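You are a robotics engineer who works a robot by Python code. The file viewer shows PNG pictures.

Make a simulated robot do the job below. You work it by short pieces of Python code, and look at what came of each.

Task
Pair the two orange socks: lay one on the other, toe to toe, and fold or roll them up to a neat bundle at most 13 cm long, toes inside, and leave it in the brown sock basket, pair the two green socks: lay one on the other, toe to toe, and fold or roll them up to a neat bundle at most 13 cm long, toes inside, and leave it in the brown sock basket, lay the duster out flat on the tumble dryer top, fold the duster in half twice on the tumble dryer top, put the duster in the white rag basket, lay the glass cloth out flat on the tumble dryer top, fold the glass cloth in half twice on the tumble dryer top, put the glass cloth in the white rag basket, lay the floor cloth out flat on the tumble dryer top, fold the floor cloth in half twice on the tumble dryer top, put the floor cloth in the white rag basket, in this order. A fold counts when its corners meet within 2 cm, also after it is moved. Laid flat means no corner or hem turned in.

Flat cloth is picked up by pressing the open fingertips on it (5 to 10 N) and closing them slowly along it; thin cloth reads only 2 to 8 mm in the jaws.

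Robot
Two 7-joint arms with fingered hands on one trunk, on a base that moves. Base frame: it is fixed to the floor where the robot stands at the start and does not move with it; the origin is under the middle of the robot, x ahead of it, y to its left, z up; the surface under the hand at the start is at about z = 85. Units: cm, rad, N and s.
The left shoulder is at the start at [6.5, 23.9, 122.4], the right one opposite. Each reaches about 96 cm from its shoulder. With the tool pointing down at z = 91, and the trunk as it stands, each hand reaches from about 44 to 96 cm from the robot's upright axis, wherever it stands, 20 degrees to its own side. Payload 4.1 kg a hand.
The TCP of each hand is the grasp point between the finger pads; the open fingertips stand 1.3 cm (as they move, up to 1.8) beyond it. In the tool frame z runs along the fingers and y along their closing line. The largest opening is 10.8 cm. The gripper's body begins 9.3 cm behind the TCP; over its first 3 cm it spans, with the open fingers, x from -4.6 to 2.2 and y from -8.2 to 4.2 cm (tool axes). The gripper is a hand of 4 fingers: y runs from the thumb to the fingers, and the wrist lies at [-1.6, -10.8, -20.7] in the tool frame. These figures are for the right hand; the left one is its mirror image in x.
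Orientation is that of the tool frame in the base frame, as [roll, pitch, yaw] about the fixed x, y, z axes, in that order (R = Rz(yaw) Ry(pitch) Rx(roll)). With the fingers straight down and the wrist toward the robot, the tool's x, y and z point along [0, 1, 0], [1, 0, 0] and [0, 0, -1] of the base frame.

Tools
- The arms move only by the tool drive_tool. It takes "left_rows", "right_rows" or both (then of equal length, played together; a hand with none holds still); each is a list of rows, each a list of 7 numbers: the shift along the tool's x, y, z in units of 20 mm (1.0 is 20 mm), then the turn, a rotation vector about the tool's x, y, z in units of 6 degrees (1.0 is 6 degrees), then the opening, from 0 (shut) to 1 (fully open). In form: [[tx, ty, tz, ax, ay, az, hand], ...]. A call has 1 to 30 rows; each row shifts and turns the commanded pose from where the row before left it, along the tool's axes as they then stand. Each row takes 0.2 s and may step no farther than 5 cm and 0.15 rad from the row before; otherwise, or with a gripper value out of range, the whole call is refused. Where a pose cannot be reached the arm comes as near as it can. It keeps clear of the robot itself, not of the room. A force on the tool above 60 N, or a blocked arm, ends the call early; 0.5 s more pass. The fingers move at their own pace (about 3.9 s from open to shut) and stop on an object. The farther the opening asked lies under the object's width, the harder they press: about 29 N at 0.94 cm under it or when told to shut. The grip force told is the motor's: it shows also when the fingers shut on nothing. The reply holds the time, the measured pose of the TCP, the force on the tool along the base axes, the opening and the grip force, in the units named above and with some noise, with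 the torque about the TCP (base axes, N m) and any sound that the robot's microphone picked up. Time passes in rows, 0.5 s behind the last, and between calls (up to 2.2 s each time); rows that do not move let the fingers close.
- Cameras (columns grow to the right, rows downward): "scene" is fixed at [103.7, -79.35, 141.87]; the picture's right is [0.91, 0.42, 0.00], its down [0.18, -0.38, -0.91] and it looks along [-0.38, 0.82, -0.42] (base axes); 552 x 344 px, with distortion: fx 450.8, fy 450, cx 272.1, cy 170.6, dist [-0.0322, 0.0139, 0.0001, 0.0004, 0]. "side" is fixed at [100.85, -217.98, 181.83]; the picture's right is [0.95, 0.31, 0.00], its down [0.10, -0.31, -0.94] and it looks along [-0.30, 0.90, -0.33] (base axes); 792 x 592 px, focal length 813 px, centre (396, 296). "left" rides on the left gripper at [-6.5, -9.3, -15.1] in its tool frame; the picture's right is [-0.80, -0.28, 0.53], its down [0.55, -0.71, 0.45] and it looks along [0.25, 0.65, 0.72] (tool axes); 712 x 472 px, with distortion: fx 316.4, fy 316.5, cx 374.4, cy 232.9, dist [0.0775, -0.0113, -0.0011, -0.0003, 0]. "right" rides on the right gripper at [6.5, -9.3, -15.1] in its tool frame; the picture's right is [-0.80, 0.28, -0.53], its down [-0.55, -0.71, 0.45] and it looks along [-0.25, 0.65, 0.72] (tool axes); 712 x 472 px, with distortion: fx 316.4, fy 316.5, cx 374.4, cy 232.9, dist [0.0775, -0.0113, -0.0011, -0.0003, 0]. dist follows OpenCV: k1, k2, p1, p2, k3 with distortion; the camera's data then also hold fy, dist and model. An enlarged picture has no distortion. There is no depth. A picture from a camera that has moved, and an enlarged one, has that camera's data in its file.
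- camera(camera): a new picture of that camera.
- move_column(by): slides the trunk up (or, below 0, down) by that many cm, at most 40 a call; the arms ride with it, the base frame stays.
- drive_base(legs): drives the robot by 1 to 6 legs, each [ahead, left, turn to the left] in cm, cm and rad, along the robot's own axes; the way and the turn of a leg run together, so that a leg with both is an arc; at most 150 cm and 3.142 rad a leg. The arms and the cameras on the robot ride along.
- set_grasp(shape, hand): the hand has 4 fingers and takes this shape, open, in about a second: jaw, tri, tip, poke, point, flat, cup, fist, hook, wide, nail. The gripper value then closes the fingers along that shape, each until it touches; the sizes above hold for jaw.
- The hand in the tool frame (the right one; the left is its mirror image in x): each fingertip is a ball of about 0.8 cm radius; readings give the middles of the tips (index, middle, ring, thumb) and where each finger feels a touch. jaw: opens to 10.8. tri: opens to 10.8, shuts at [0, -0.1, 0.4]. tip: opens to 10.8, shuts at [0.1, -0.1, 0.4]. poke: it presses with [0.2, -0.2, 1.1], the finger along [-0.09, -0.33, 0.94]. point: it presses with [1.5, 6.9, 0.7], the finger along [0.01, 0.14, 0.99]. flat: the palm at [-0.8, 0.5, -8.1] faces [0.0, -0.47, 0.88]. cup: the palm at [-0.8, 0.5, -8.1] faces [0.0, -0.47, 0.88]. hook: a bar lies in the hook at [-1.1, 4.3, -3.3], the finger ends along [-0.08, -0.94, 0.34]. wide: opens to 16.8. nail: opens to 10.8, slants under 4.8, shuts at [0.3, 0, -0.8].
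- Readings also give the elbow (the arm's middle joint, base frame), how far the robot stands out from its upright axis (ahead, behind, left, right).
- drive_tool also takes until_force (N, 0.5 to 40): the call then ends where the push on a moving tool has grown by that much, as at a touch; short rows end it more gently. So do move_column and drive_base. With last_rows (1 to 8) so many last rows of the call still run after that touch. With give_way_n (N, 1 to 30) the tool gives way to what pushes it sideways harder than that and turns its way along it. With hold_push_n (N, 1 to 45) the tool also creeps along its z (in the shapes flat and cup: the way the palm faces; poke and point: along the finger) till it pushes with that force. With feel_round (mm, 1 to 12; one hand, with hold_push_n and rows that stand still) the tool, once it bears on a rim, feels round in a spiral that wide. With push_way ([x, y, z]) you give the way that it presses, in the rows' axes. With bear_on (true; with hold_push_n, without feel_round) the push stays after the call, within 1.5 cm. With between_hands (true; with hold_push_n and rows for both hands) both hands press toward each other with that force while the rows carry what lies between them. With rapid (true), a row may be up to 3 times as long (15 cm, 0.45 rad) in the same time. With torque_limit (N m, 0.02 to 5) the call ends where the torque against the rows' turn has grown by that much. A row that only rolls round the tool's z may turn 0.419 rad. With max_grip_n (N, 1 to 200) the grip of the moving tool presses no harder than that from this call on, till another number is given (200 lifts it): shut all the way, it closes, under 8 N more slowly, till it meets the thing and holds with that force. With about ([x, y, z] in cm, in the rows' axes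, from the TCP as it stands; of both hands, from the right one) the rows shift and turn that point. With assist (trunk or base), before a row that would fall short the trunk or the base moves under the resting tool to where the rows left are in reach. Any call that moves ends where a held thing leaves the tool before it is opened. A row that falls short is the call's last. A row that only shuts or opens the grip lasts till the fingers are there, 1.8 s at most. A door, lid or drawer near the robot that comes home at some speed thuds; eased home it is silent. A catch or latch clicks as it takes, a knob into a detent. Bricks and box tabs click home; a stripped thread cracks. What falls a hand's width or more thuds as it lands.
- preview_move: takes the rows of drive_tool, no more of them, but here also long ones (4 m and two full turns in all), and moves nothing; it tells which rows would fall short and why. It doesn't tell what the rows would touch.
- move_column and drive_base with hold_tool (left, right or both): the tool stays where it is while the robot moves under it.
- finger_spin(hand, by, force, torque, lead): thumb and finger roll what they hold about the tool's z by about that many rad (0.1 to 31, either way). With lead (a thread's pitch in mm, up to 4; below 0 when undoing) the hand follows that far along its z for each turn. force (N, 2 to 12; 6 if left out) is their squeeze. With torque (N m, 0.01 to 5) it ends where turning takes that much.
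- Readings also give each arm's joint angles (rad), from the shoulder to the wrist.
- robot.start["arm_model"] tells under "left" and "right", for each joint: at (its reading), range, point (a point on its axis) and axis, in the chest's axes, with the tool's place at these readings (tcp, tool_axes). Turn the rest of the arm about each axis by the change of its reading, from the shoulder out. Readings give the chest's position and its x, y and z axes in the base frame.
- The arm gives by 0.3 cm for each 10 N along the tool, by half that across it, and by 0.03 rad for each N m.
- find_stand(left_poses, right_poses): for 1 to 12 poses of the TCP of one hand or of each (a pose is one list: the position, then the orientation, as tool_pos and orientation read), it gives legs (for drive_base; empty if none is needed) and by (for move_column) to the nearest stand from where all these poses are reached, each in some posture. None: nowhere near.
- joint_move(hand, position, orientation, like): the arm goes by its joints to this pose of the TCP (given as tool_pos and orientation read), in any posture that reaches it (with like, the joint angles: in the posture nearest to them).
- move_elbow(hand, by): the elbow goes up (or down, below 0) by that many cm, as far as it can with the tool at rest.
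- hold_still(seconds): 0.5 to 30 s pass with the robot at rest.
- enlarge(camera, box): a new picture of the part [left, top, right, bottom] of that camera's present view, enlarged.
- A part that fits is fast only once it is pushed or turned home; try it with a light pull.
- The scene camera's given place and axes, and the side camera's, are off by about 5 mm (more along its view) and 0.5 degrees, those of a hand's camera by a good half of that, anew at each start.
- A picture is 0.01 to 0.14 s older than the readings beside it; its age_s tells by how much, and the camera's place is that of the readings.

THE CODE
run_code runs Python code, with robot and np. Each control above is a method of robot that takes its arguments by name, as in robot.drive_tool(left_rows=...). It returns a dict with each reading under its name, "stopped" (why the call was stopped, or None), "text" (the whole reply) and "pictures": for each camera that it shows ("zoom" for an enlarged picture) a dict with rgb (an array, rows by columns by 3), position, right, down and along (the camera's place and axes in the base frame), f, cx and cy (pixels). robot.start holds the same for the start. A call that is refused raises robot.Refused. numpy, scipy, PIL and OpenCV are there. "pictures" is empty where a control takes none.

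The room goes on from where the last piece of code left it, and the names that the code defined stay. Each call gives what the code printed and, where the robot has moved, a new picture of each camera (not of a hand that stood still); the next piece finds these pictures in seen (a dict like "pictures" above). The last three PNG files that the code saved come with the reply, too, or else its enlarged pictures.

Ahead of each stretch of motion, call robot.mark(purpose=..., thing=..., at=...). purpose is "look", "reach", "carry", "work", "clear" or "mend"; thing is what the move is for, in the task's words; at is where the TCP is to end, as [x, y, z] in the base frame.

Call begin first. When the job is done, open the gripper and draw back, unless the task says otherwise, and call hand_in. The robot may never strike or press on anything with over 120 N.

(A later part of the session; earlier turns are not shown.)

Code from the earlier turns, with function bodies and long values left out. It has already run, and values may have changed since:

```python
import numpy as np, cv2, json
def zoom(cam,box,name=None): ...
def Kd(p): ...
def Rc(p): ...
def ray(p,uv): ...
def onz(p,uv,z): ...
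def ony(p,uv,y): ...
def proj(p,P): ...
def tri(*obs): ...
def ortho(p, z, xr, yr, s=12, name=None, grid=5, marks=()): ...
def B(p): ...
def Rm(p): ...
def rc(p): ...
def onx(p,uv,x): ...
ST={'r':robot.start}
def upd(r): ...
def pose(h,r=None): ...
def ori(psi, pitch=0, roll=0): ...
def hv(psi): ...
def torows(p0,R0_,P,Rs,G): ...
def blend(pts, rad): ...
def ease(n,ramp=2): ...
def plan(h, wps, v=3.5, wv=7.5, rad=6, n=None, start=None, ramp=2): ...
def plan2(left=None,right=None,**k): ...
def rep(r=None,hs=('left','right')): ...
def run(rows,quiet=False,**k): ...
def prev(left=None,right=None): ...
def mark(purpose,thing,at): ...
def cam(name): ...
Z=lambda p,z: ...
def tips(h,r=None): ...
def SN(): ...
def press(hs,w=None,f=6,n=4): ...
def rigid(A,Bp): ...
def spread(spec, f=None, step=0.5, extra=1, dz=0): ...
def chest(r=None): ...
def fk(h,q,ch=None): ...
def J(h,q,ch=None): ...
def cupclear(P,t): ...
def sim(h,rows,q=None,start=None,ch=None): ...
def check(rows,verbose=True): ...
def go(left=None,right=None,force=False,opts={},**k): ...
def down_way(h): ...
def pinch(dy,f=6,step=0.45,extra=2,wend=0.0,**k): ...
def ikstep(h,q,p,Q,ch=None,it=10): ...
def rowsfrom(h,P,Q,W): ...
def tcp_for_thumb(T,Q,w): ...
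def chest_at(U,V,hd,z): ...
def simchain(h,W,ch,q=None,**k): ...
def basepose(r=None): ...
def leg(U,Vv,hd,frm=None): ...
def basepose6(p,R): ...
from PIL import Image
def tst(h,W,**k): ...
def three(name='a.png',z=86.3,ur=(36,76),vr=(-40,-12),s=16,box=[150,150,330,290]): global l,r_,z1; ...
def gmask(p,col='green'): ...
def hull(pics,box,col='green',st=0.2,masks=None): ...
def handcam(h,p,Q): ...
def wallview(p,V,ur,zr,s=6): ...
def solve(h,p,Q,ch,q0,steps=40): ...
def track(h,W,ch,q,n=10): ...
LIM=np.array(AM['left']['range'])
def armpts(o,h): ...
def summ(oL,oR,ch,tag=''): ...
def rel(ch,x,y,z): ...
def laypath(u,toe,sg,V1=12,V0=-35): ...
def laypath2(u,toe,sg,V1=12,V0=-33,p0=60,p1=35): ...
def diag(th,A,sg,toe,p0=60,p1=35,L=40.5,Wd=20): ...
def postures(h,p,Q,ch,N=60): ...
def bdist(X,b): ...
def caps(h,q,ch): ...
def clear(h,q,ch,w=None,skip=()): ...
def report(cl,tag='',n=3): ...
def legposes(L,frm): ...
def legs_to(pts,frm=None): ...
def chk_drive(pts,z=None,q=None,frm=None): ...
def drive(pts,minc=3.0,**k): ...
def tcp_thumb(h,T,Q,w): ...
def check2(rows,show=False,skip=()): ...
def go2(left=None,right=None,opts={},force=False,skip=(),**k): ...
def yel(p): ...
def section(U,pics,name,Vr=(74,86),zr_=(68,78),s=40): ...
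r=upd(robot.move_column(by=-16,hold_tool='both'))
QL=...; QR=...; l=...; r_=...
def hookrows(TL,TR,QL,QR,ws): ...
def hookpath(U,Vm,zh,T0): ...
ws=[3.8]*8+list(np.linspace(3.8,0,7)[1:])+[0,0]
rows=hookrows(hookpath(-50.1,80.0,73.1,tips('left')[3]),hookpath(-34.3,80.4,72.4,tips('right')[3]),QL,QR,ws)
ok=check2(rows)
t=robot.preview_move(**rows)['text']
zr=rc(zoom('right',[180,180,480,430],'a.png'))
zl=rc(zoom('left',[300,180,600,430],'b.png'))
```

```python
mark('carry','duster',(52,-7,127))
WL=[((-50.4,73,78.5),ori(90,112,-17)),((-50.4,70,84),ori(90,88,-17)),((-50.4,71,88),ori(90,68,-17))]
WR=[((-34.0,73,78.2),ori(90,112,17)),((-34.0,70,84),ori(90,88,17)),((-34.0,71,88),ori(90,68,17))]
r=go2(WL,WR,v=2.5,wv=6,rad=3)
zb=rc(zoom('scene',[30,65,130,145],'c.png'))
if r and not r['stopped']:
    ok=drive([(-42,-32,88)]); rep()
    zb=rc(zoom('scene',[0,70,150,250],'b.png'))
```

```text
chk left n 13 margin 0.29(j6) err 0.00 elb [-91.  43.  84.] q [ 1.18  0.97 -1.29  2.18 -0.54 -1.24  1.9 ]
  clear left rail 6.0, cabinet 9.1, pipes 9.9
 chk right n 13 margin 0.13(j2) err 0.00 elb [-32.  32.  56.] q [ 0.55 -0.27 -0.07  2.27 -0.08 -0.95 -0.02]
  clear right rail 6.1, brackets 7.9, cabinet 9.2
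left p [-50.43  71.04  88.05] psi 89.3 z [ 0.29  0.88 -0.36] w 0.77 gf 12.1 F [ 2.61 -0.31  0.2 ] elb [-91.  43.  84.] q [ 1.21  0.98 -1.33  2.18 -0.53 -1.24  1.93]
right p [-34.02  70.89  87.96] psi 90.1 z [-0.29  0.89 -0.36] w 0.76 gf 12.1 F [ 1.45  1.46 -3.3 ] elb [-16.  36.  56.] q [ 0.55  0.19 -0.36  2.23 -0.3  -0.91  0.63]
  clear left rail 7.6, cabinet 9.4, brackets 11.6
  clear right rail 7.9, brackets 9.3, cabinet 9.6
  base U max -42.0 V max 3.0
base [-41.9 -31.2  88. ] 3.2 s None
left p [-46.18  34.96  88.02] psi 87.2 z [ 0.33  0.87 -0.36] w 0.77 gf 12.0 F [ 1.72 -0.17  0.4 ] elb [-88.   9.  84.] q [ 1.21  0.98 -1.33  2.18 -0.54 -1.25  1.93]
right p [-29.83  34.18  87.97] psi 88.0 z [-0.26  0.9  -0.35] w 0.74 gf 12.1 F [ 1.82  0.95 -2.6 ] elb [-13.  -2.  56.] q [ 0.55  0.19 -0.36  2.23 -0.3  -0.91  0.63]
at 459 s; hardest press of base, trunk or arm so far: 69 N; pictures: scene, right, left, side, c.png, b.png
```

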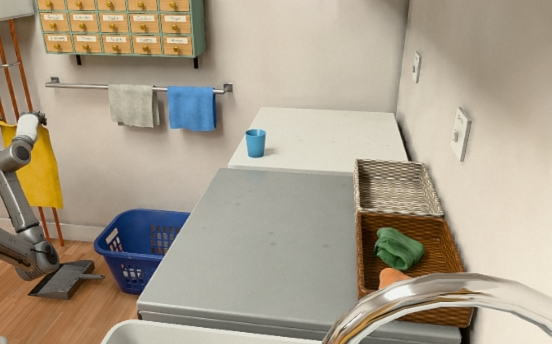

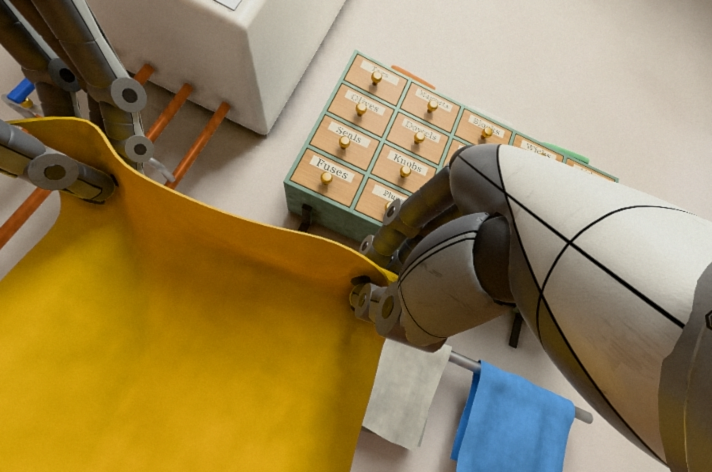

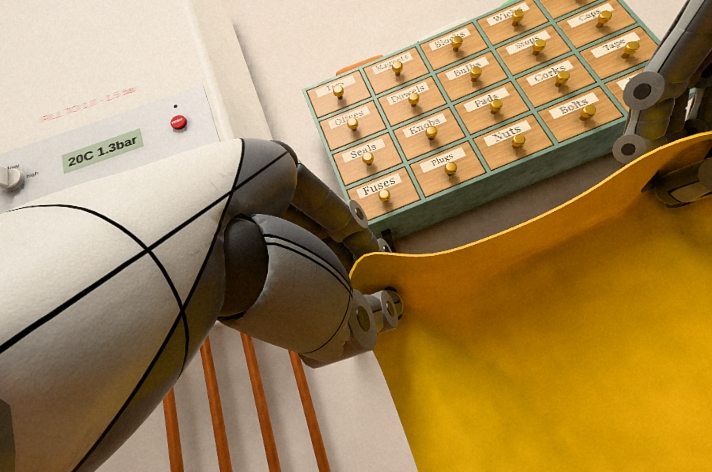

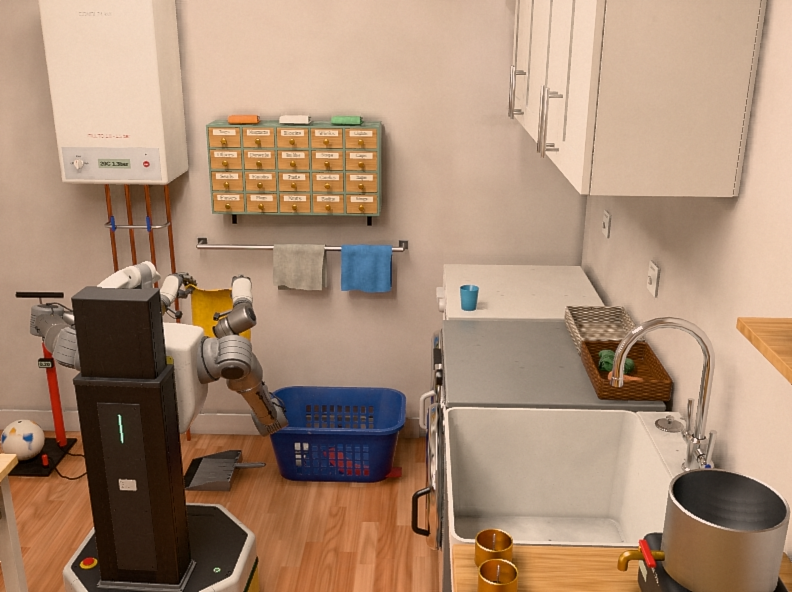

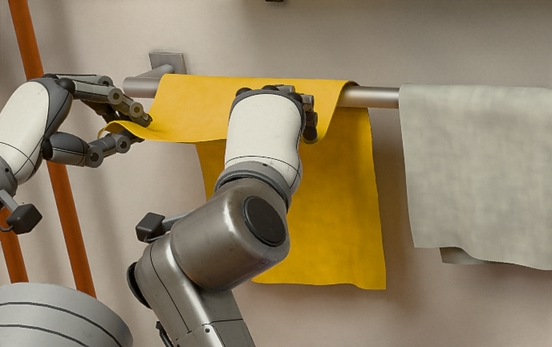

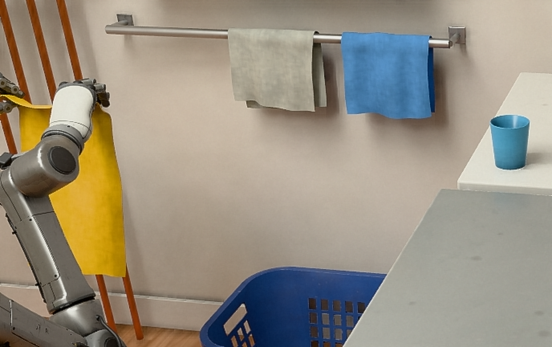

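```python
print(ony(zb,(125,277),36),ony(zb,(125,277),38),ony(zb,(83,274),37))
qL=np.array(ST['r']['left_joint angles']); qR=np.array(ST['r']['right_joint angles'])
def laykeys(th,A,uL=2.0,uR=18.4,dep=3.0,L=40.5,hang=37.5,over=4.0,twL=-10,twR=-10):
    d=hv(th); n=hv(th-90); K={}
    for h,u,ro,tw in (('left',uL,-17,twL),('right',uR,17,twR)):
        e=np.array([A[0],A[1],0.])+n*u+d*dep; S=L-dep+over-2     # TCP way along d at touch-down
        K[h]=[(Z(e+d*S,85+hang+2.5),ori(th+tw,62,ro)),(Z(e+d*(S-2),85+hang-1),ori(th+tw,62,ro)),(Z(e+d*(S-15),85+hang-12),ori(th+tw,55,ro)),(Z(e+d*11,97.5),ori(th+tw,46,ro)),(Z(e,87.8),ori(th+tw,38,ro))]
    return K
K=laykeys(70,(45.5,-27.5))
for (U,Vb,hd,zc) in ((3,-52,42,127),(3,-56,45,127),(0,-52,42,127),(3,-52,42,134)):
    ch=chest_at(U,Vb,hd,zc)
    a=track('left',K['left'],ch,qL,n=8); b=track('right',K['right'],ch,qR,n=8); summ(a,b,ch,str((U,Vb,hd,zc)))
    for h,o in (('left',a),('right',b)):
        report([clear(h,x[0],ch) for x in o],h); print('    ',o[7][0],o[7][1][3].round(0),o[-1][0],o[-1][1][3].round(0))
chk_drive([(3,-52,42)],z=127)
```

```text
[-33.01  36.    49.41] [-34.6   38.    48.09] [-43.66  37.    48.56]
(3, -52, 42, 127) | L err 0.0 mg 0.19(j6) cup 38 | R err 0.0 mg 0.39(j4) cup 50 | arms 12
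  clear left machines 5.4, sink 6.5, panel 7.8
     [ 1.32  0.67 -1.35  1.45 -0.36 -1.15  1.97] [ 12.   5. 124.] [ 0.75  0.16 -1.67  1.66 -0.57 -1.81  2.07] [ 12. -12.  99.]
  clear right sink 1.1, machines 5.1, tap 6.4
     [ 1.13  0.43 -0.63  1.05  0.54 -0.08  0.54] [ 57. -46. 116.] [ 0.03  0.81 -0.52  1.9   0.35 -0.15  0.59] [ 45. -83. 100.]
(3, -56, 45, 127) | L err 0.0 mg 0.29(j6) cup 38 | R err 0.0 mg 0.40(j4) cup 50 | arms 12
  clear left machines 5.4, sink 6.5, panel 7.8
     [ 1.34  0.62 -1.35  1.29 -0.39 -1.01  2.03] [ 11.   0. 124.] [ 0.77  0.2  -1.64  1.65 -0.57 -1.71  2.07] [ 10. -14. 100.]
  clear right sink 1.2, machines 5.1, tap 6.1
     [ 1.17  0.42 -0.65  0.92  0.54 -0.03  0.55] [ 56. -46. 117.] [ 0.04  0.75 -0.49  1.88  0.31 -0.2   0.61] [ 45. -83.  98.]
(0, -52, 42, 127) | L err 0.0 mg 0.24(j6) cup 38 | R err 0.0 mg 0.40(j4) cup 50 | arms 12
  clear left machines 5.4, sink 6.5, panel 7.8
     [ 1.35  0.6  -1.35  1.32 -0.36 -1.1   1.99] [ 11.   3. 124.] [ 0.78  0.11 -1.64  1.57 -0.54 -1.77  2.08] [ 11. -13. 100.]
  clear right sink 1.2, machines 5.1, tap 7.6
     [ 1.22  0.48 -0.8   0.91  0.69  0.05  0.56] [ 55. -45. 119.] [ 0.09  0.86 -0.55  1.83  0.44 -0.1   0.58] [ 44. -82. 101.]
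(3, -52, 42, 134) | L err 0.0 mg 0.33(j6) cup 38 | R err 0.0 mg 0.40(j4) cup 50 | arms 12
  clear left machines 5.4, sink 6.5, panel 7.8
     [ 1.23  0.63 -1.38  1.38 -0.48 -1.14  2.07] [ 12.   4. 127.] [ 0.65  0.12 -1.68  1.45 -0.66 -1.68  2.17] [ 10. -15. 103.]
  clear right sink 1.4, machines 5.1, cupboard 5.2
     [ 1.05  0.38 -0.64  0.96  0.43  0.05  0.6 ] [ 55. -45. 120.] [ 0.04  0.74 -0.6   1.7   0.26  0.02  0.62] [ 44. -81. 105.]
  clear left cupboard 21.8, boiler 23.4, cabinet 34.0
  clear right sink -0.0, machines 3.0, panel 5.5
  base U max 3.0 V max -31.3
at 459 s; hardest press of base, trunk or arm so far: 69 N; pictures: none, as the robot has not moved
```

```python
s=cam('scene'); sd=cam('side'); print('sink rim',tri((s,(120,321)),(sd,(449,407))))
r=upd(robot.move_column(by=40)); print(chest()[0],r['stopped'])
if not r['stopped']:
    r=upd(robot.move_elbow(hand='right',by=16)); rep()
    chk_drive([(-20,-48,66),(3,-54,43)])
```

```text
sink rim (array([ 43.79, -51.41,  87.44]), [0.58, 0.58])
[-41.81 -30.89 126.69] None
left p [-46.15  34.98 128.03] psi 87.1 z [ 0.33  0.87 -0.36] w 0.6 gf 12.2 F [ 2.37 -0.45  1.  ] elb [-88.   9. 124.] q [ 1.21  0.98 -1.33  2.18 -0.54 -1.25  1.93]
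right p [-29.78  34.26 127.92] psi 87.8 z [-0.26  0.9  -0.35] w 0.73 gf 12.0 F [ 1.86  0.73 -2.6 ] elb [  6.   2. 111.] q [ 0.81  0.81 -0.84  2.2  -0.53 -1.06  1.52]
  clear left boiler 22.5, cupboard 22.7, cabinet 34.7
  clear right tap 1.1, cupboard 12.0, sink 14.5
  base U max 3.0 V max -31.8
at 469 s; hardest press of base, trunk or arm so far: 69 N; pictures: scene, right, left, side
```

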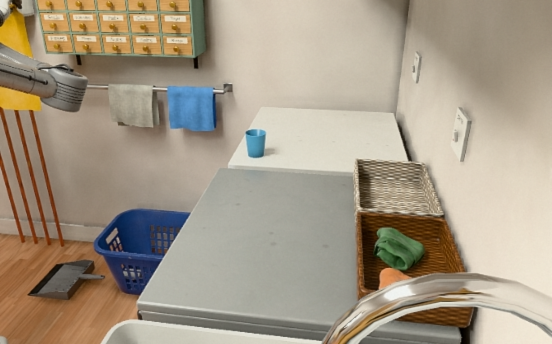

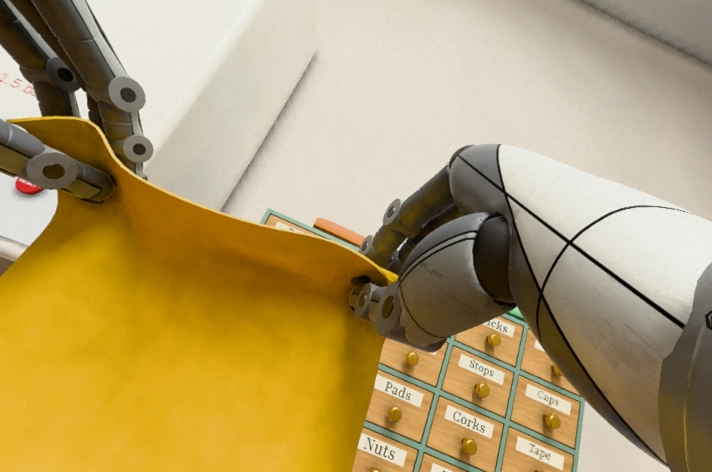

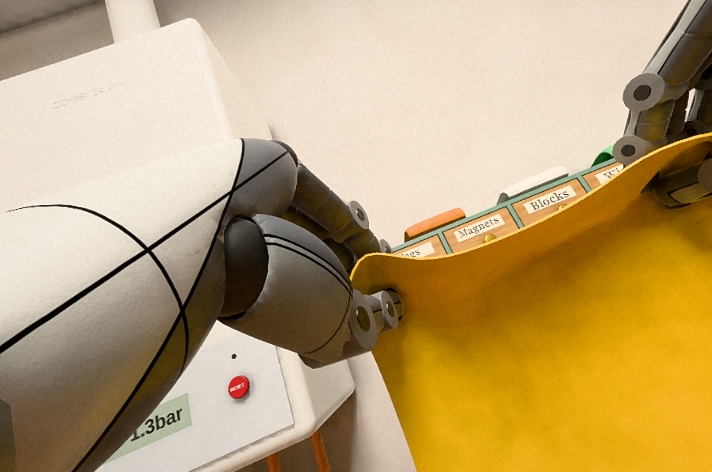

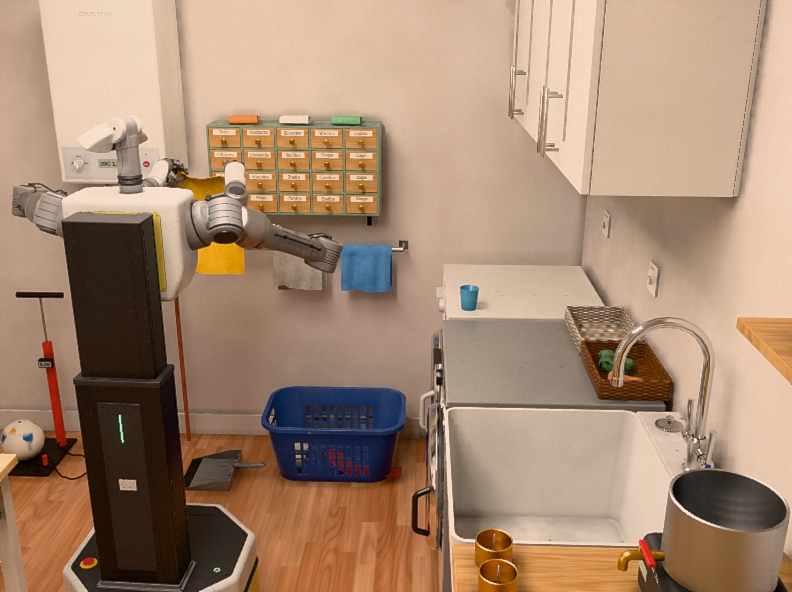

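```python
import inspect
rep()
```

```text
left p [-46.15  34.98 128.03] psi 87.1 z [ 0.33  0.87 -0.36] w 0.6 gf 12.2 F [ 2.37 -0.45  1.  ] elb [-88.   9. 124.] q [ 1.21  0.98 -1.33  2.18 -0.54 -1.25  1.93]
right p [-29.78  34.26 127.92] psi 87.8 z [-0.26  0.9  -0.35] w 0.73 gf 12.0 F [ 1.86  0.73 -2.6 ] elb [  6.   2. 111.] q [ 0.81  0.81 -0.84  2.2  -0.53 -1.06  1.52]
at 469 s; hardest press of base, trunk or arm so far: 69 N; pictures: none, as the robot has not moved
```

```python
qL=np.array(ST['r']['left_joint angles']); qR=np.array(ST['r']['right_joint angles'])
K=laykeys(70,(45.5,-27.5),hang=39.3)
for st in [(0,-50,43),(-2,-50,43),(0,-48,40),(0,-52,45),(-2,-52,45),(1,-50,40)]:
    print(st)
    chk_drive([(-22,-46,66),st])
    ch=chest_at(st[0],st[1],st[2],126.7)
    oL=track('left',K['left'],ch,qL); oR=track('right',K['right'],ch,qR); summ(oL,oR,ch)
    for h,o in (('left',oL),('right',oR)): report([clear(h,x[0],ch,w=.6) for x in o],h,4)
for h in K: print(h,[k[0].round(1) for k in K[h]])
```

```text
(0, -50, 43)
  clear left boiler 22.4, cupboard 25.4, cabinet 34.6
  clear right tap 6.1, cupboard 13.9, sink 14.5
  base U max 0.0 V max -31.8
 | L err 0.0 mg 0.21(j6) cup 39 | R err 0.0 mg 0.40(j4) cup 52 | arms 12
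  clear left machines 5.4, sink 6.5, panel 7.8, cupboard 12.2
  clear right sink 1.4, tap 5.0, machines 5.1, cupboard 9.8
(-2, -50, 43)
  clear left boiler 22.4, cupboard 27.1, cabinet 34.6
  clear right tap 7.3, sink 14.5, cupboard 15.3
  base U max -2.0 V max -31.8
 | L err 0.0 mg 0.25(j6) cup 39 | R err 0.0 mg 0.41(j4) cup 52 | arms 12
  clear left machines 5.4, sink 6.5, panel 7.8, cupboard 12.2
  clear right sink 1.4, machines 5.1, tap 7.0, cupboard 9.8
(0, -48, 40)
  clear left boiler 22.4, cupboard 23.2, cabinet 34.6
  clear right tap 5.7, cupboard 12.8, sink 14.5
  base U max 0.0 V max -31.8
 | L err 0.0 mg 0.15(j6) cup 39 | R err 0.0 mg 0.40(j4) cup 52 | arms 12
  clear left machines 5.4, sink 6.5, panel 7.8, cupboard 12.2
  clear right sink 1.4, machines 5.1, tap 5.8, cupboard 9.7
(0, -52, 45)
  clear left boiler 22.4, cupboard 26.9, cabinet 34.6
  clear right tap 5.9, sink 14.5, cupboard 14.7
  base U max 0.0 V max -31.8
 | L err 0.0 mg 0.26(j6) cup 39 | R err 0.0 mg 0.41(j4) cup 52 | arms 12
  clear left machines 5.4, sink 6.5, panel 7.8, cupboard 12.2
  clear right sink 1.4, tap 4.5, machines 5.1, cupboard 9.8
(-2, -52, 45)
  clear left boiler 22.4, cupboard 28.6, cabinet 34.6
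  clear right tap 7.1, sink 14.5, cupboard 16.2
  base U max -2.0 V max -31.8
 | L err 0.0 mg 0.30(j6) cup 39 | R err 0.0 mg 0.41(j4) cup 52 | arms 12
  clear left machines 5.4, sink 6.5, panel 7.8, cupboard 12.2
  clear right sink 1.4, machines 5.1, tap 6.5, cupboard 9.8
(1, -50, 40)
  clear left cupboard 22.3, boiler 22.4, cabinet 34.6
  clear right tap 3.5, cupboard 12.2, sink 14.5
  base U max 1.0 V max -31.8
 | L err 0.0 mg 0.16(j6) cup 39 | R err 0.0 mg 0.41(j4) cup 52 | arms 12
  clear left machines 5.4, sink 6.5, panel 7.8, cupboard 12.2
  clear right sink 1.4, tap 3.8, machines 5.1, cupboard 9.7
left [array([ 61.9,  11.8, 126.8]), array([ 61.2,   9.9, 123.3]), array([ 56.8,  -2.3, 112.3]), array([ 52.2, -15. ,  97.5]), array([ 48.4, -25.4,  87.8])]
right [array([ 77.3,   6.1, 126.8]), array([ 76.6,   4.3, 123.3]), array([ 72.2,  -8. , 112.3]), array([ 67.6, -20.6,  97.5]), array([ 63.8, -31. ,  87.8])]
at 469 s; hardest press of base, trunk or arm so far: 69 N; pictures: none, as the robot has not moved
```

```python
mark('carry','duster',(44.7,-5.3,128))
ok=drive([(-22,-46,66),(-2,-52,45)])
rep()
```

```text
clear left boiler 22.4, cupboard 28.6, cabinet 34.6
  clear right tap 7.1, sink 14.5, cupboard 16.2
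  base U max -2.0 V max -31.8
base [ -2.8 -51.8  44.4] 3.9 s None
left p [ 39.91  -0.52 128.02] psi 43.5 z [ 0.84  0.41 -0.36] w 0.6 gf 11.9 F [ 1.6  -0.97  1.9 ] elb [ -8.   9. 124.] q [ 1.21  0.98 -1.33  2.18 -0.54 -1.25  1.93]
right p [ 51.23 -12.29 127.96] psi 44.4 z [ 0.43  0.83 -0.35] w 0.73 gf 11.8 F [ 1.12  0.31 -1.7 ] elb [ 55. -60. 111.] q [ 0.81  0.81 -0.84  2.2  -0.52 -1.06  1.51]
at 473 s; hardest press of base, trunk or arm so far: 69 N; pictures: scene, right, left, side
```

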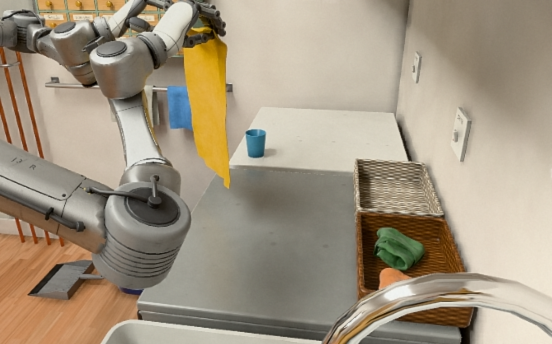

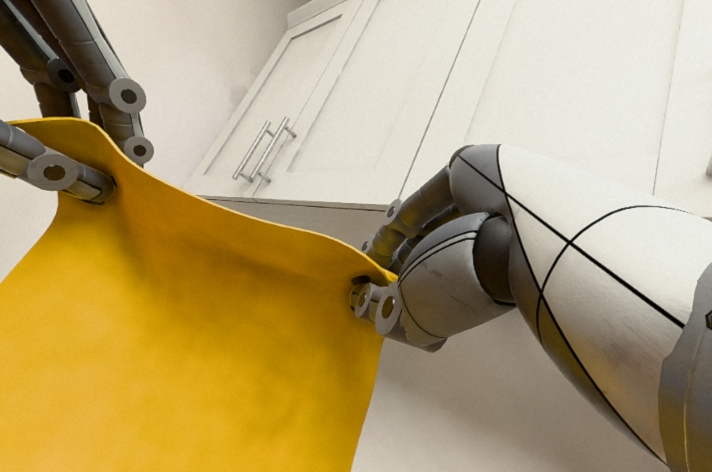

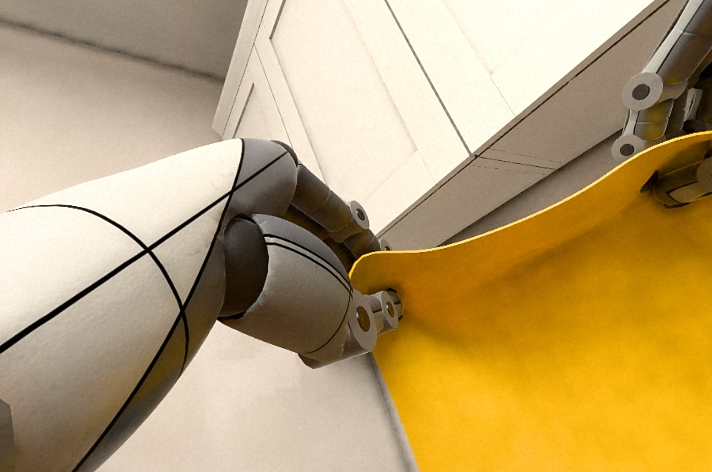

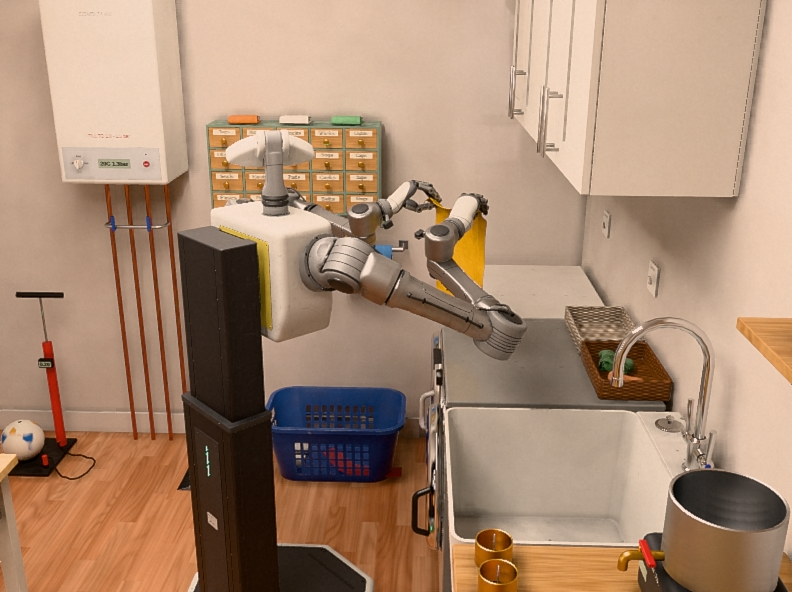

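```python
def laykeys(th,A,uL=2.0,uR=18.4,dep=3.0,L=40.5,hang=37.5,over=4.0,twL=-10,twR=-10,pend=32,zend=87.8):
    d=hv(th); n=hv(th-90); K={}
    for h,u,ro,tw in (('left',uL,-17,twL),('right',uR,17,twR)):
        e=np.array([A[0],A[1],0.])+n*u+d*dep; S=L-dep+over-2     # TCP way along d at touch-down
        K[h]=[(Z(e+d*S,85+hang+2.5),ori(th+tw,62,ro)),(Z(e+d*(S-2),85+hang-1),ori(th+tw,62,ro)),(Z(e+d*(S-15.5),85+hang-12),ori(th+tw,54,ro)),(Z(e+d*11,97.0),ori(th+tw,43,ro)),(Z(e,zend),ori(th+tw,pend,ro))]
    return K
K=laykeys(70,(45.5,-27.5),hang=39.3,over=5.5,twL=-6,twR=-6)
ch=chest()
oL=track('left',K['left'],ch,qL); oR=track('right',K['right'],ch,qR); summ(oL,oR,ch)
for h,o in (('left',oL),('right',oR)): report([clear(h,x[0],ch,w=.6) for x in o],h,4)
mark('carry','duster',K['right'][0][0])
r=go2(K['left'][:1],K['right'][:1],v=2.6,wv=4,ramp=3)
```

```text
| L err 0.0 mg 0.25(j6) cup 39 | R err 0.0 mg 0.26(j4) cup 51 | arms 12
  clear left machines 6.0, sink 8.1, panel 8.5, cupboard 11.9
  clear right sink 3.5, machines 6.0, tap 6.0, cupboard 9.9
 chk left n 16 margin 0.35(j4) err 0.00 elb [ 12.   0. 125.] q [ 1.44  0.43 -1.37  1.11 -0.3  -1.09  1.96]
  clear left cupboard 12.0, cup 33.8, machines 34.3
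 chk right n 16 margin 0.33(j4) err 0.00 elb [ 51. -39. 122.] q [ 1.31  0.42 -0.61  0.39 -0.3   0.48  1.4 ]
  clear right tap 7.3, cupboard 9.7, sink 14.5
left p [ 62.39  13.21 126.85] psi 63.6 z [ 0.64  0.63 -0.45] w 0.6 gf 12.2 F [-0.57 -3.16  1.5 ] elb [ 12.   1. 125.] q [ 1.43  0.44 -1.35  1.12 -0.32 -1.09  1.95]
right p [ 78.11   7.84 126.82] psi 64.1 z [ 0.1   0.89 -0.45] w 0.73 gf 11.8 F [ 0.42 -0.74 -2.7 ] elb [ 50. -39. 122.] q [ 1.32  0.42 -0.66  0.37 -0.23  0.49  1.37]
at 478 s; hardest press of base, trunk or arm so far: 69 N; pictures: scene, right, left, side
```

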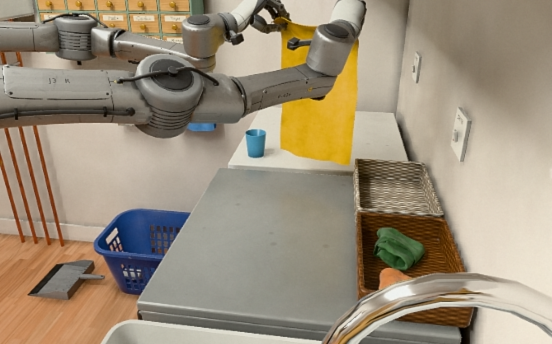

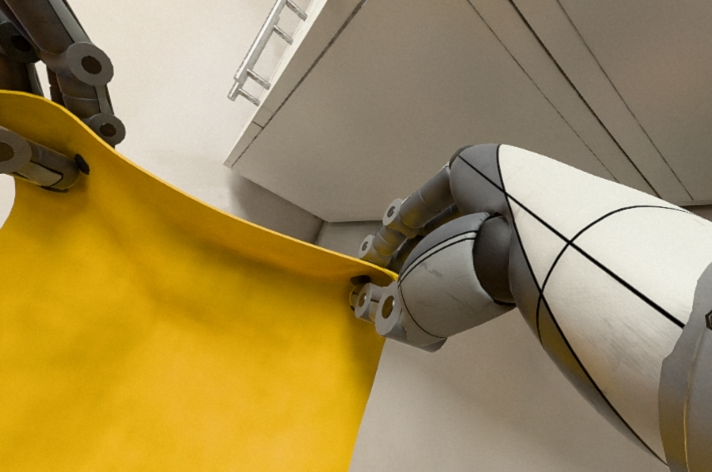

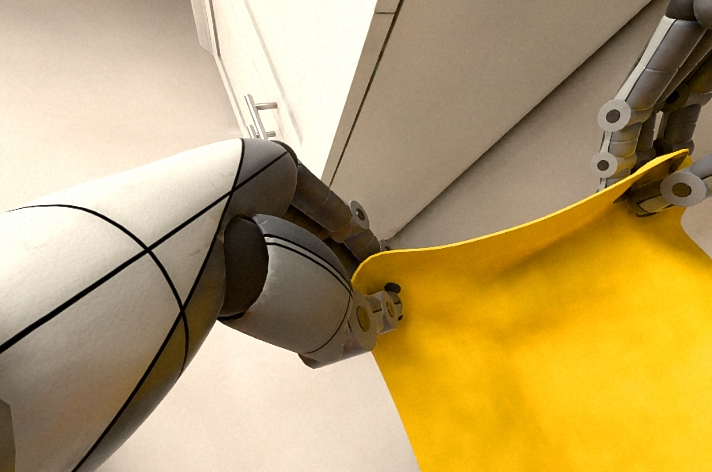

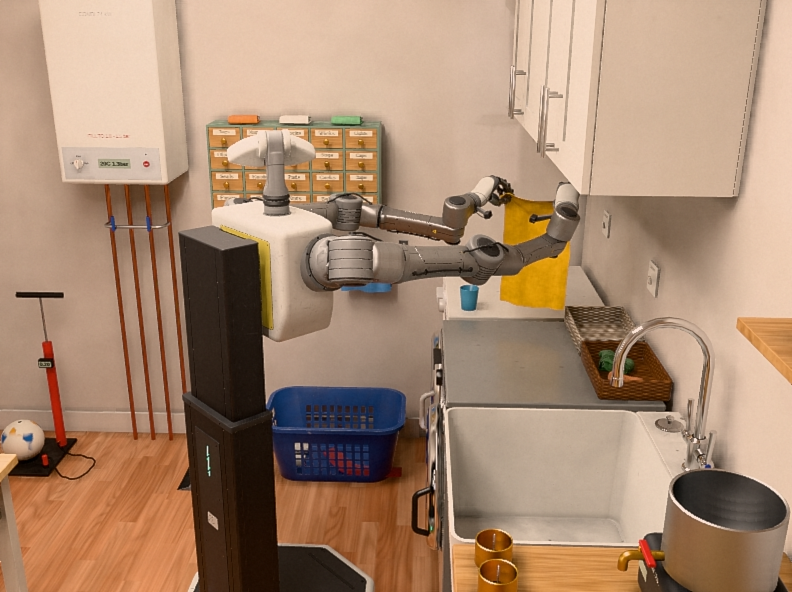

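```python
s=cam('scene'); sd=cam('side')
zoom('scene',[260,120,380,195],'a.png'); zoom('side',[480,270,600,345],'b.png')
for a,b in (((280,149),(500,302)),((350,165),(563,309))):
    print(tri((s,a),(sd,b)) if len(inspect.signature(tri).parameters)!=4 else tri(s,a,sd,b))
```

```text
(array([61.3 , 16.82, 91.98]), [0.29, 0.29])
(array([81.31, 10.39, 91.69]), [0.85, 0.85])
at 479 s; hardest press of base, trunk or arm so far: 69 N; pictures: a.png, b.png
```

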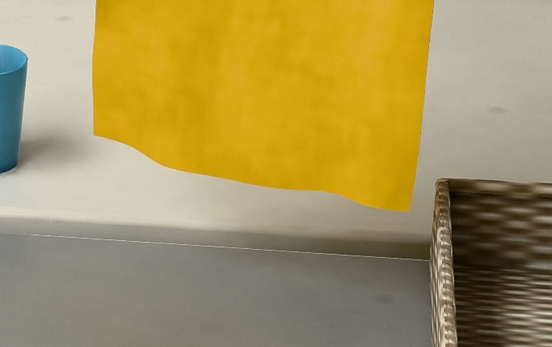

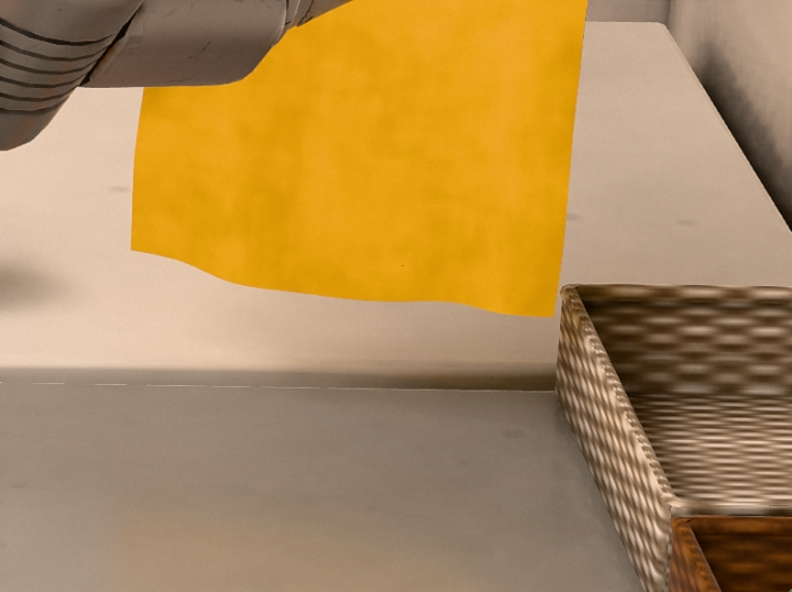

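```python
zs=rc(zoom('scene',[260,120,380,195])); zd=rc(zoom('side',[480,270,600,345]))
print(zs['rgb'].shape,zd['rgb'].shape)
d=hv(70); n=hv(-20)
def onplane(p,uv,P0,N):
    o,v=ray(p,uv); return o+v*((np.array(P0)-o)@N)/(v@N)
P0=pose('left')[0]+1.5*d
for a,b in (((93.5,135),(131,250)),((411,211),(553,316))):
    print(tri((zs,a),(zd,b)), onplane(zs,a,P0,d), onplane(zd,b,P0,d))
l=cam('left'); r_=cam('right')
print(tips('left'),tips('right'))
```

```text
(347, 552, 3) (592, 792, 3)
(array([61.33, 17.02, 92.14]), [0.56, 0.56]) [61.72 15.05 92.37] [61.02 15.31 93.32]
(array([81.26,  9.12, 91.83]), [0.64, 0.64]) [81.53  7.84 91.79] [80.76  8.12 92.8 ]
[[ 63.45  13.26 127.6 ]
 [ 62.06  14.26 127.31]
 [ 60.48  15.24 126.88]
 [ 62.46  13.06 126.47]] [[ 77.5    8.86 127.77]
 [ 79.3    8.41 127.33]
 [ 80.89   7.72 126.98]
 [ 77.83   7.85 126.5 ]]
at 479 s; hardest press of base, trunk or arm so far: 69 N; pictures: 735_zoom.png, 736_zoom.png
```

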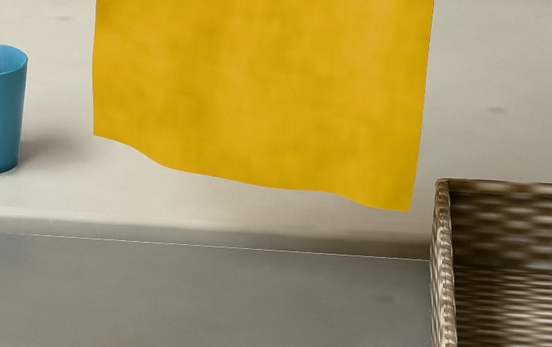

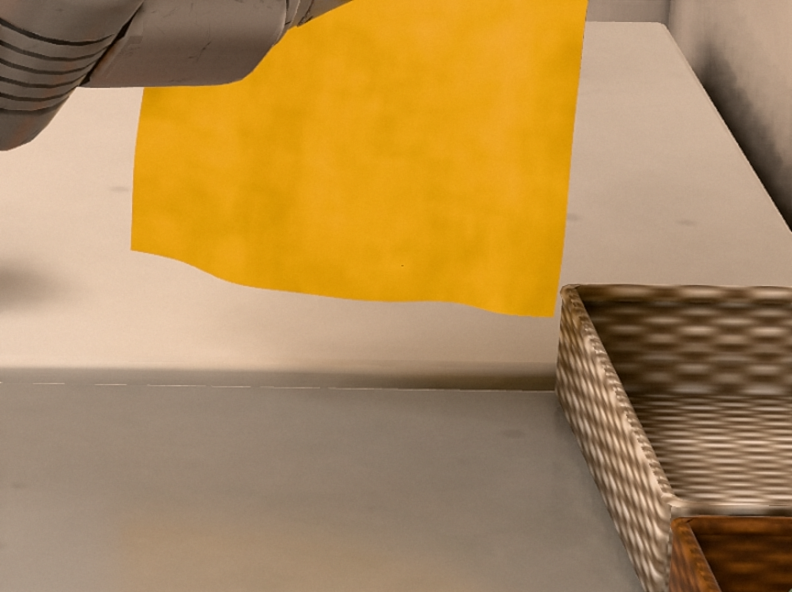

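```python
A0=np.array([45.5,-27.5])+0.6*d[:2]
K=laykeys(70,A0,L=38.5,hang=34.8,over=5.5,twL=-6,twR=-6,zend=88.2)
for h in K: print(h,[k[0].round(1) for k in K[h]])
mark('work','duster',K['right'][-1][0])
r=go2(K['left'][1:],K['right'][1:],v=2.2,wv=4,ramp=2,rad=8)
```

```text
left [array([ 61.9,  11.8, 122.3]), array([ 61.3,  10. , 118.8]), array([ 56.6,  -2.7, 107.8]), array([ 52.4, -14.5,  97. ]), array([ 48.6, -24.8,  88.2])]
right [array([ 77.4,   6.2, 122.3]), array([ 76.7,   4.4, 118.8]), array([ 72.1,  -8.3, 107.8]), array([ 67.8, -20.1,  97. ]), array([ 64. , -30.4,  88.2])]
 chk left n 28 margin 0.25(j6) err 0.00 elb [ 10. -15. 100.] q [ 0.82  0.   -1.57  1.5  -0.42 -1.75  2.05]
  clear left machines 6.5, sink 8.5, panel 9.0
 chk right n 28 margin 0.38(j4) err 0.00 elb [ 47. -81. 106.] q [ 0.16  1.03 -0.64  1.63 -0.42  0.15  1.61]
  clear right sink 3.9, tap 6.5, machines 6.5
left p [ 48.81 -24.99  88.27] psi 64.3 z [ 0.48  0.33 -0.81] w 0.62 gf 11.8 F [ 2.23 -0.21  1.2 ] elb [ 10. -15. 100.] q [ 0.83  0.   -1.57  1.49 -0.41 -1.75  2.07]
right p [ 63.67 -30.69  88.22] psi 63.9 z [-0.04  0.59 -0.81] w 0.71 gf 11.7 F [ 1.16  1.55 -2.9 ] elb [ 47. -81. 107.] q [ 0.17  1.04 -0.65  1.64 -0.38  0.13  1.57]
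at 485 s; hardest press of base, trunk or arm so far: 69 N; pictures: scene, right, left, side
```

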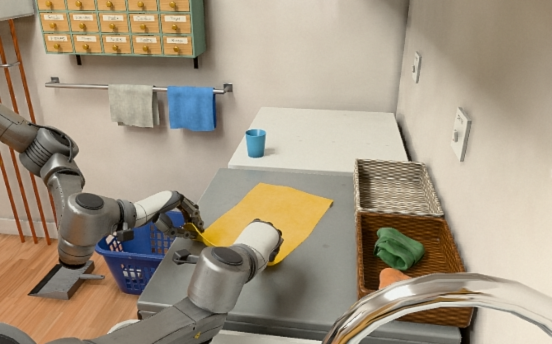

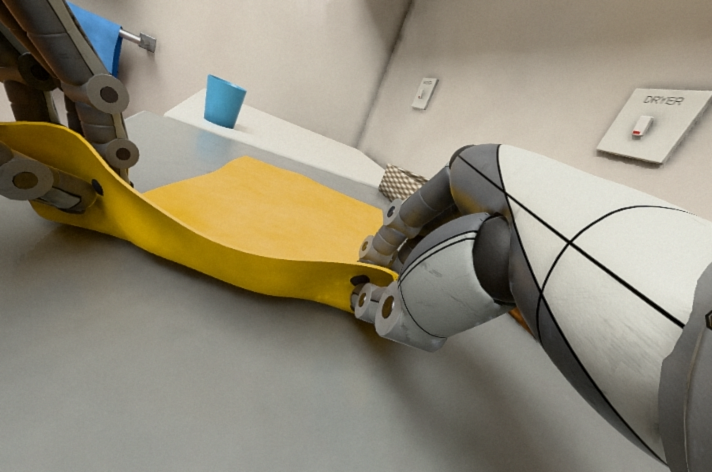

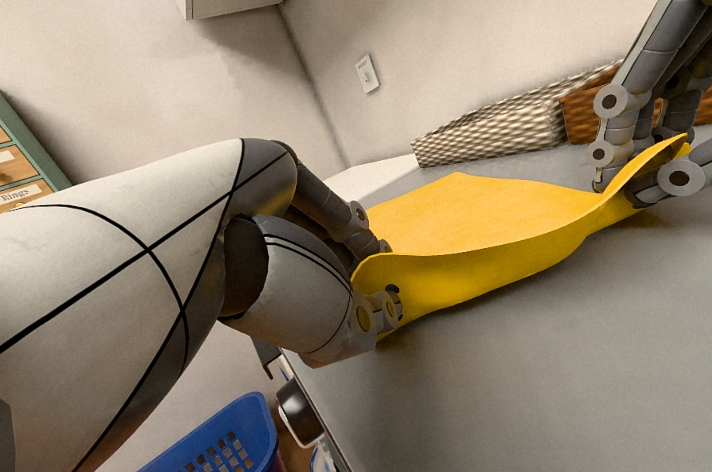

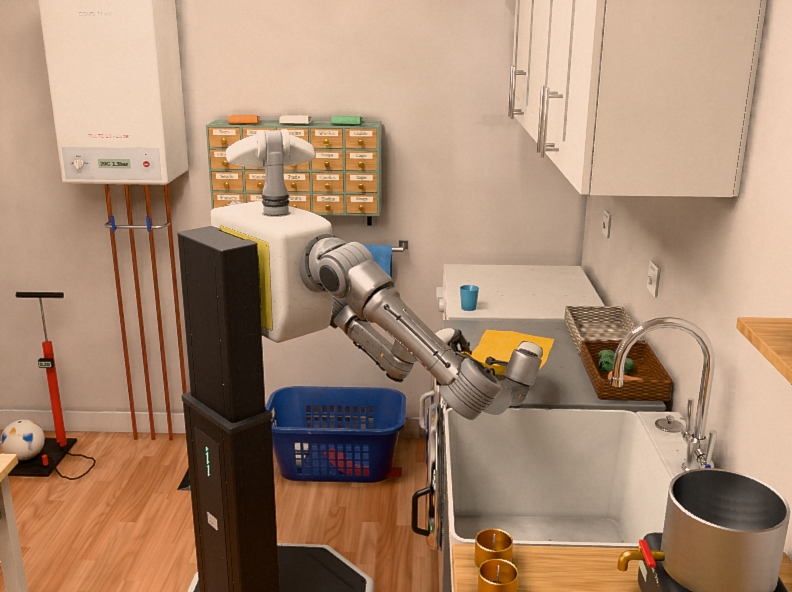

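```python
z1=rc(zoom('scene',[165,160,365,285])); z2=rc(zoom('side',[420,300,600,410]))
Image.fromarray(np.hstack([ortho(p,85.3,(38,88),(-42,20),11) for p in (z1,z2)])).save('a.png')
Image.fromarray(z1['rgb']).save('b.png')
print(tips('left'),tips('right'))
```

```text
[[ 50.   -24.65  88.66]
 [ 48.52 -23.83  88.27]
 [ 46.83 -23.08  87.79]
 [ 48.81 -25.29  88.  ]] [[ 63.24 -29.33  88.72]
 [ 64.92 -30.03  88.14]
 [ 66.42 -30.88  87.8 ]
 [ 63.33 -30.82  88.  ]]
at 485 s; hardest press of base, trunk or arm so far: 69 N; pictures: a.png, b.png
```

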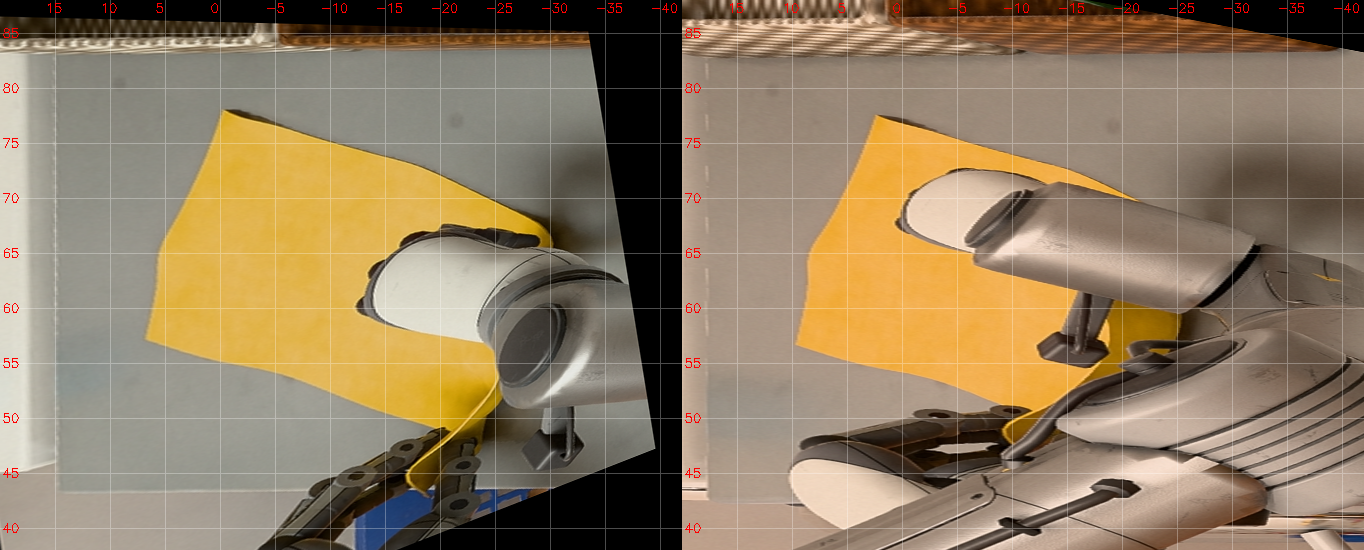

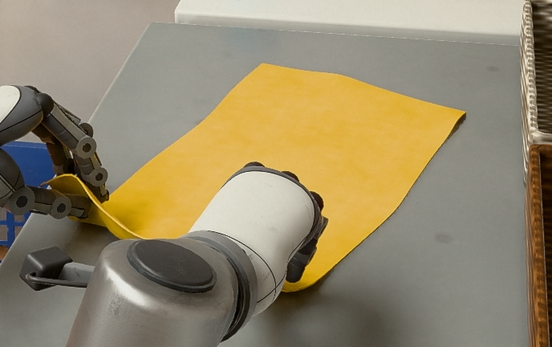

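```python
qL=np.array(ST['r']['left_joint angles']); qR=np.array(ST['r']['right_joint angles']); ch0=chest()
pL,QL=pose('left'); pR,QR=pose('right')
cA,cD,cB,cC=[np.array([*x,85.]) for x in ((46.3,-29),(56.5,7.2),(67,-35.5),(77.4,0.3))]
d=hv(73); n=hv(-17)
def f1keys(A,D,Bc,C,th,ins=3.0,s=4.5,pe=-35,p0=0):
    d=hv(th); n=hv(th-90); K={}
    for h,a,b,sg in (('left',D,C,-1),('right',A,Bc,1)):
        a=a+d*sg*ins; b=b+d*sg*ins; W=np.linalg.norm(b-a)
        K[h]=[(Z(a+n*1.7,91),ori(th-90,p0)),(Z(a+n*1.7,86.4),ori(th-90,p0)),(Z(a+n*3.7,86.4),ori(th-90,p0)),(Z(a+n*6,92),ori(th-90,pe*.2)),(Z(a+n*W/2,95),ori(th-90,pe*.6)),(Z(b-n*s,89),ori(th-90,pe)),(Z(b+n*1,93),ori(th-90,pe*.8))]
    return K
def mg_(o):
    qs=np.array([x[0] for x in o]); m=np.minimum(qs-LIM[:,0],LIM[:,1]-qs).min(0); return max(x[3] for x in o),m.min(),m.argmin()+1
# travel pose
TR={'left':[(pL-5*d+[0,0,1.5],QL),(pL-6*d+[0,0,8],QL),(rel(ch0,55,14,102),ori(44.4,10))],'right':[(pR-5*d+[0,0,1.5],QR),(pR-6*d+[0,0,8],QR),(rel(ch0,55,-18,102),ori(44.4,10))]}
oL=track('left',TR['left'],ch0,qL); oR=track('right',TR['right'],ch0,qR); summ(oL,oR,ch0)
qL1=oL[-1][0]; qR1=oR[-1][0]; print(qL1,qR1,oL[-1][1][3],oR[-1][1][3])
F=f1keys(cA,cD,cB,cC,73)
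for U in (-4,0,4):
  for V in (-12,-4,4):
    for hd in (-25,-15,-5):
        ch=chest_at(U,V,hd,126.7)
        a=track('left',F['left'],ch,qL1,n=5); b=track('right',F['right'],ch,qR1,n=5)
        print((U,V,hd),'L %.1f %.2f j%d'%mg_(a),' R %.1f %.2f j%d'%mg_(b))
```

```text
| L err 0.0 mg 0.04(j6) cup 51 | R err 0.0 mg 0.07(j4) cup 62 | arms 12
[ 0.77  0.84 -1.02  2.41  0.3  -1.7   1.4 ] [ 0.97  1.1  -1.29  2.45  0.36 -1.5   1.63] [-11.96   5.22 110.37] [ 58.15 -65.81 120.08]
(-4, -12, -25) L 0.0 0.07 j4  R 10.2 0.05 j4
(-4, -12, -15) L 0.0 0.12 j4  R 0.0 0.12 j4
(-4, -12, -5) L 0.4 0.15 j4  R 0.0 0.10 j4
(-4, -4, -25) L 0.0 0.10 j4  R 13.1 0.01 j4
(-4, -4, -15) L 0.0 0.14 j4  R 0.0 0.12 j4
(-4, -4, -5) L 2.5 0.00 j4  R 0.0 0.10 j4
(-4, 4, -25) L 0.0 0.13 j4  R 10.1 0.14 j4
(-4, 4, -15) L 0.4 0.16 j4  R 0.0 0.12 j4
(-4, 4, -5) L 23.1 0.00 j4  R 0.0 0.10 j4
(0, -12, -25) L 0.0 0.03 j4  R 0.0 0.10 j4
(0, -12, -15) L 0.0 0.10 j4  R 0.0 0.09 j4
(0, -12, -5) L 0.0 0.13 j4  R 0.0 0.08 j4
(0, -4, -25) L 0.0 0.07 j4  R 0.0 0.11 j4
(0, -4, -15) L 0.0 0.12 j4  R 0.0 0.10 j4
(0, -4, -5) L 0.0 0.14 j4  R 0.0 0.07 j4
(0, 4, -25) L 0.0 0.11 j4  R 0.0 0.12 j4
(0, 4, -15) L 0.0 0.14 j4  R 0.0 0.10 j4
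(0, 4, -5) L 1.4 0.16 j4  R 0.0 0.07 j4
(4, -12, -25) L 0.0 0.00 j4  R 0.0 0.08 j4
(4, -12, -15) L 0.0 0.06 j4  R 0.0 0.07 j4
(4, -12, -5) L 0.0 0.11 j4  R 0.0 0.05 j4
(4, -4, -25) L 0.0 0.01 j4  R 0.0 0.09 j4
(4, -4, -15) L 0.0 0.09 j4  R 0.0 0.07 j4
(4, -4, -5) L 0.0 0.12 j4  R 0.0 0.04 j4
(4, 4, -25) L 0.0 0.08 j4  R 0.0 0.10 j4
(4, 4, -15) L 0.0 0.12 j4  R 0.0 0.08 j4
(4, 4, -5) L 0.0 0.14 j4  R 0.0 0.04 j4
at 485 s; hardest press of base, trunk or arm so far: 69 N; pictures: none, as the robot has not moved
```

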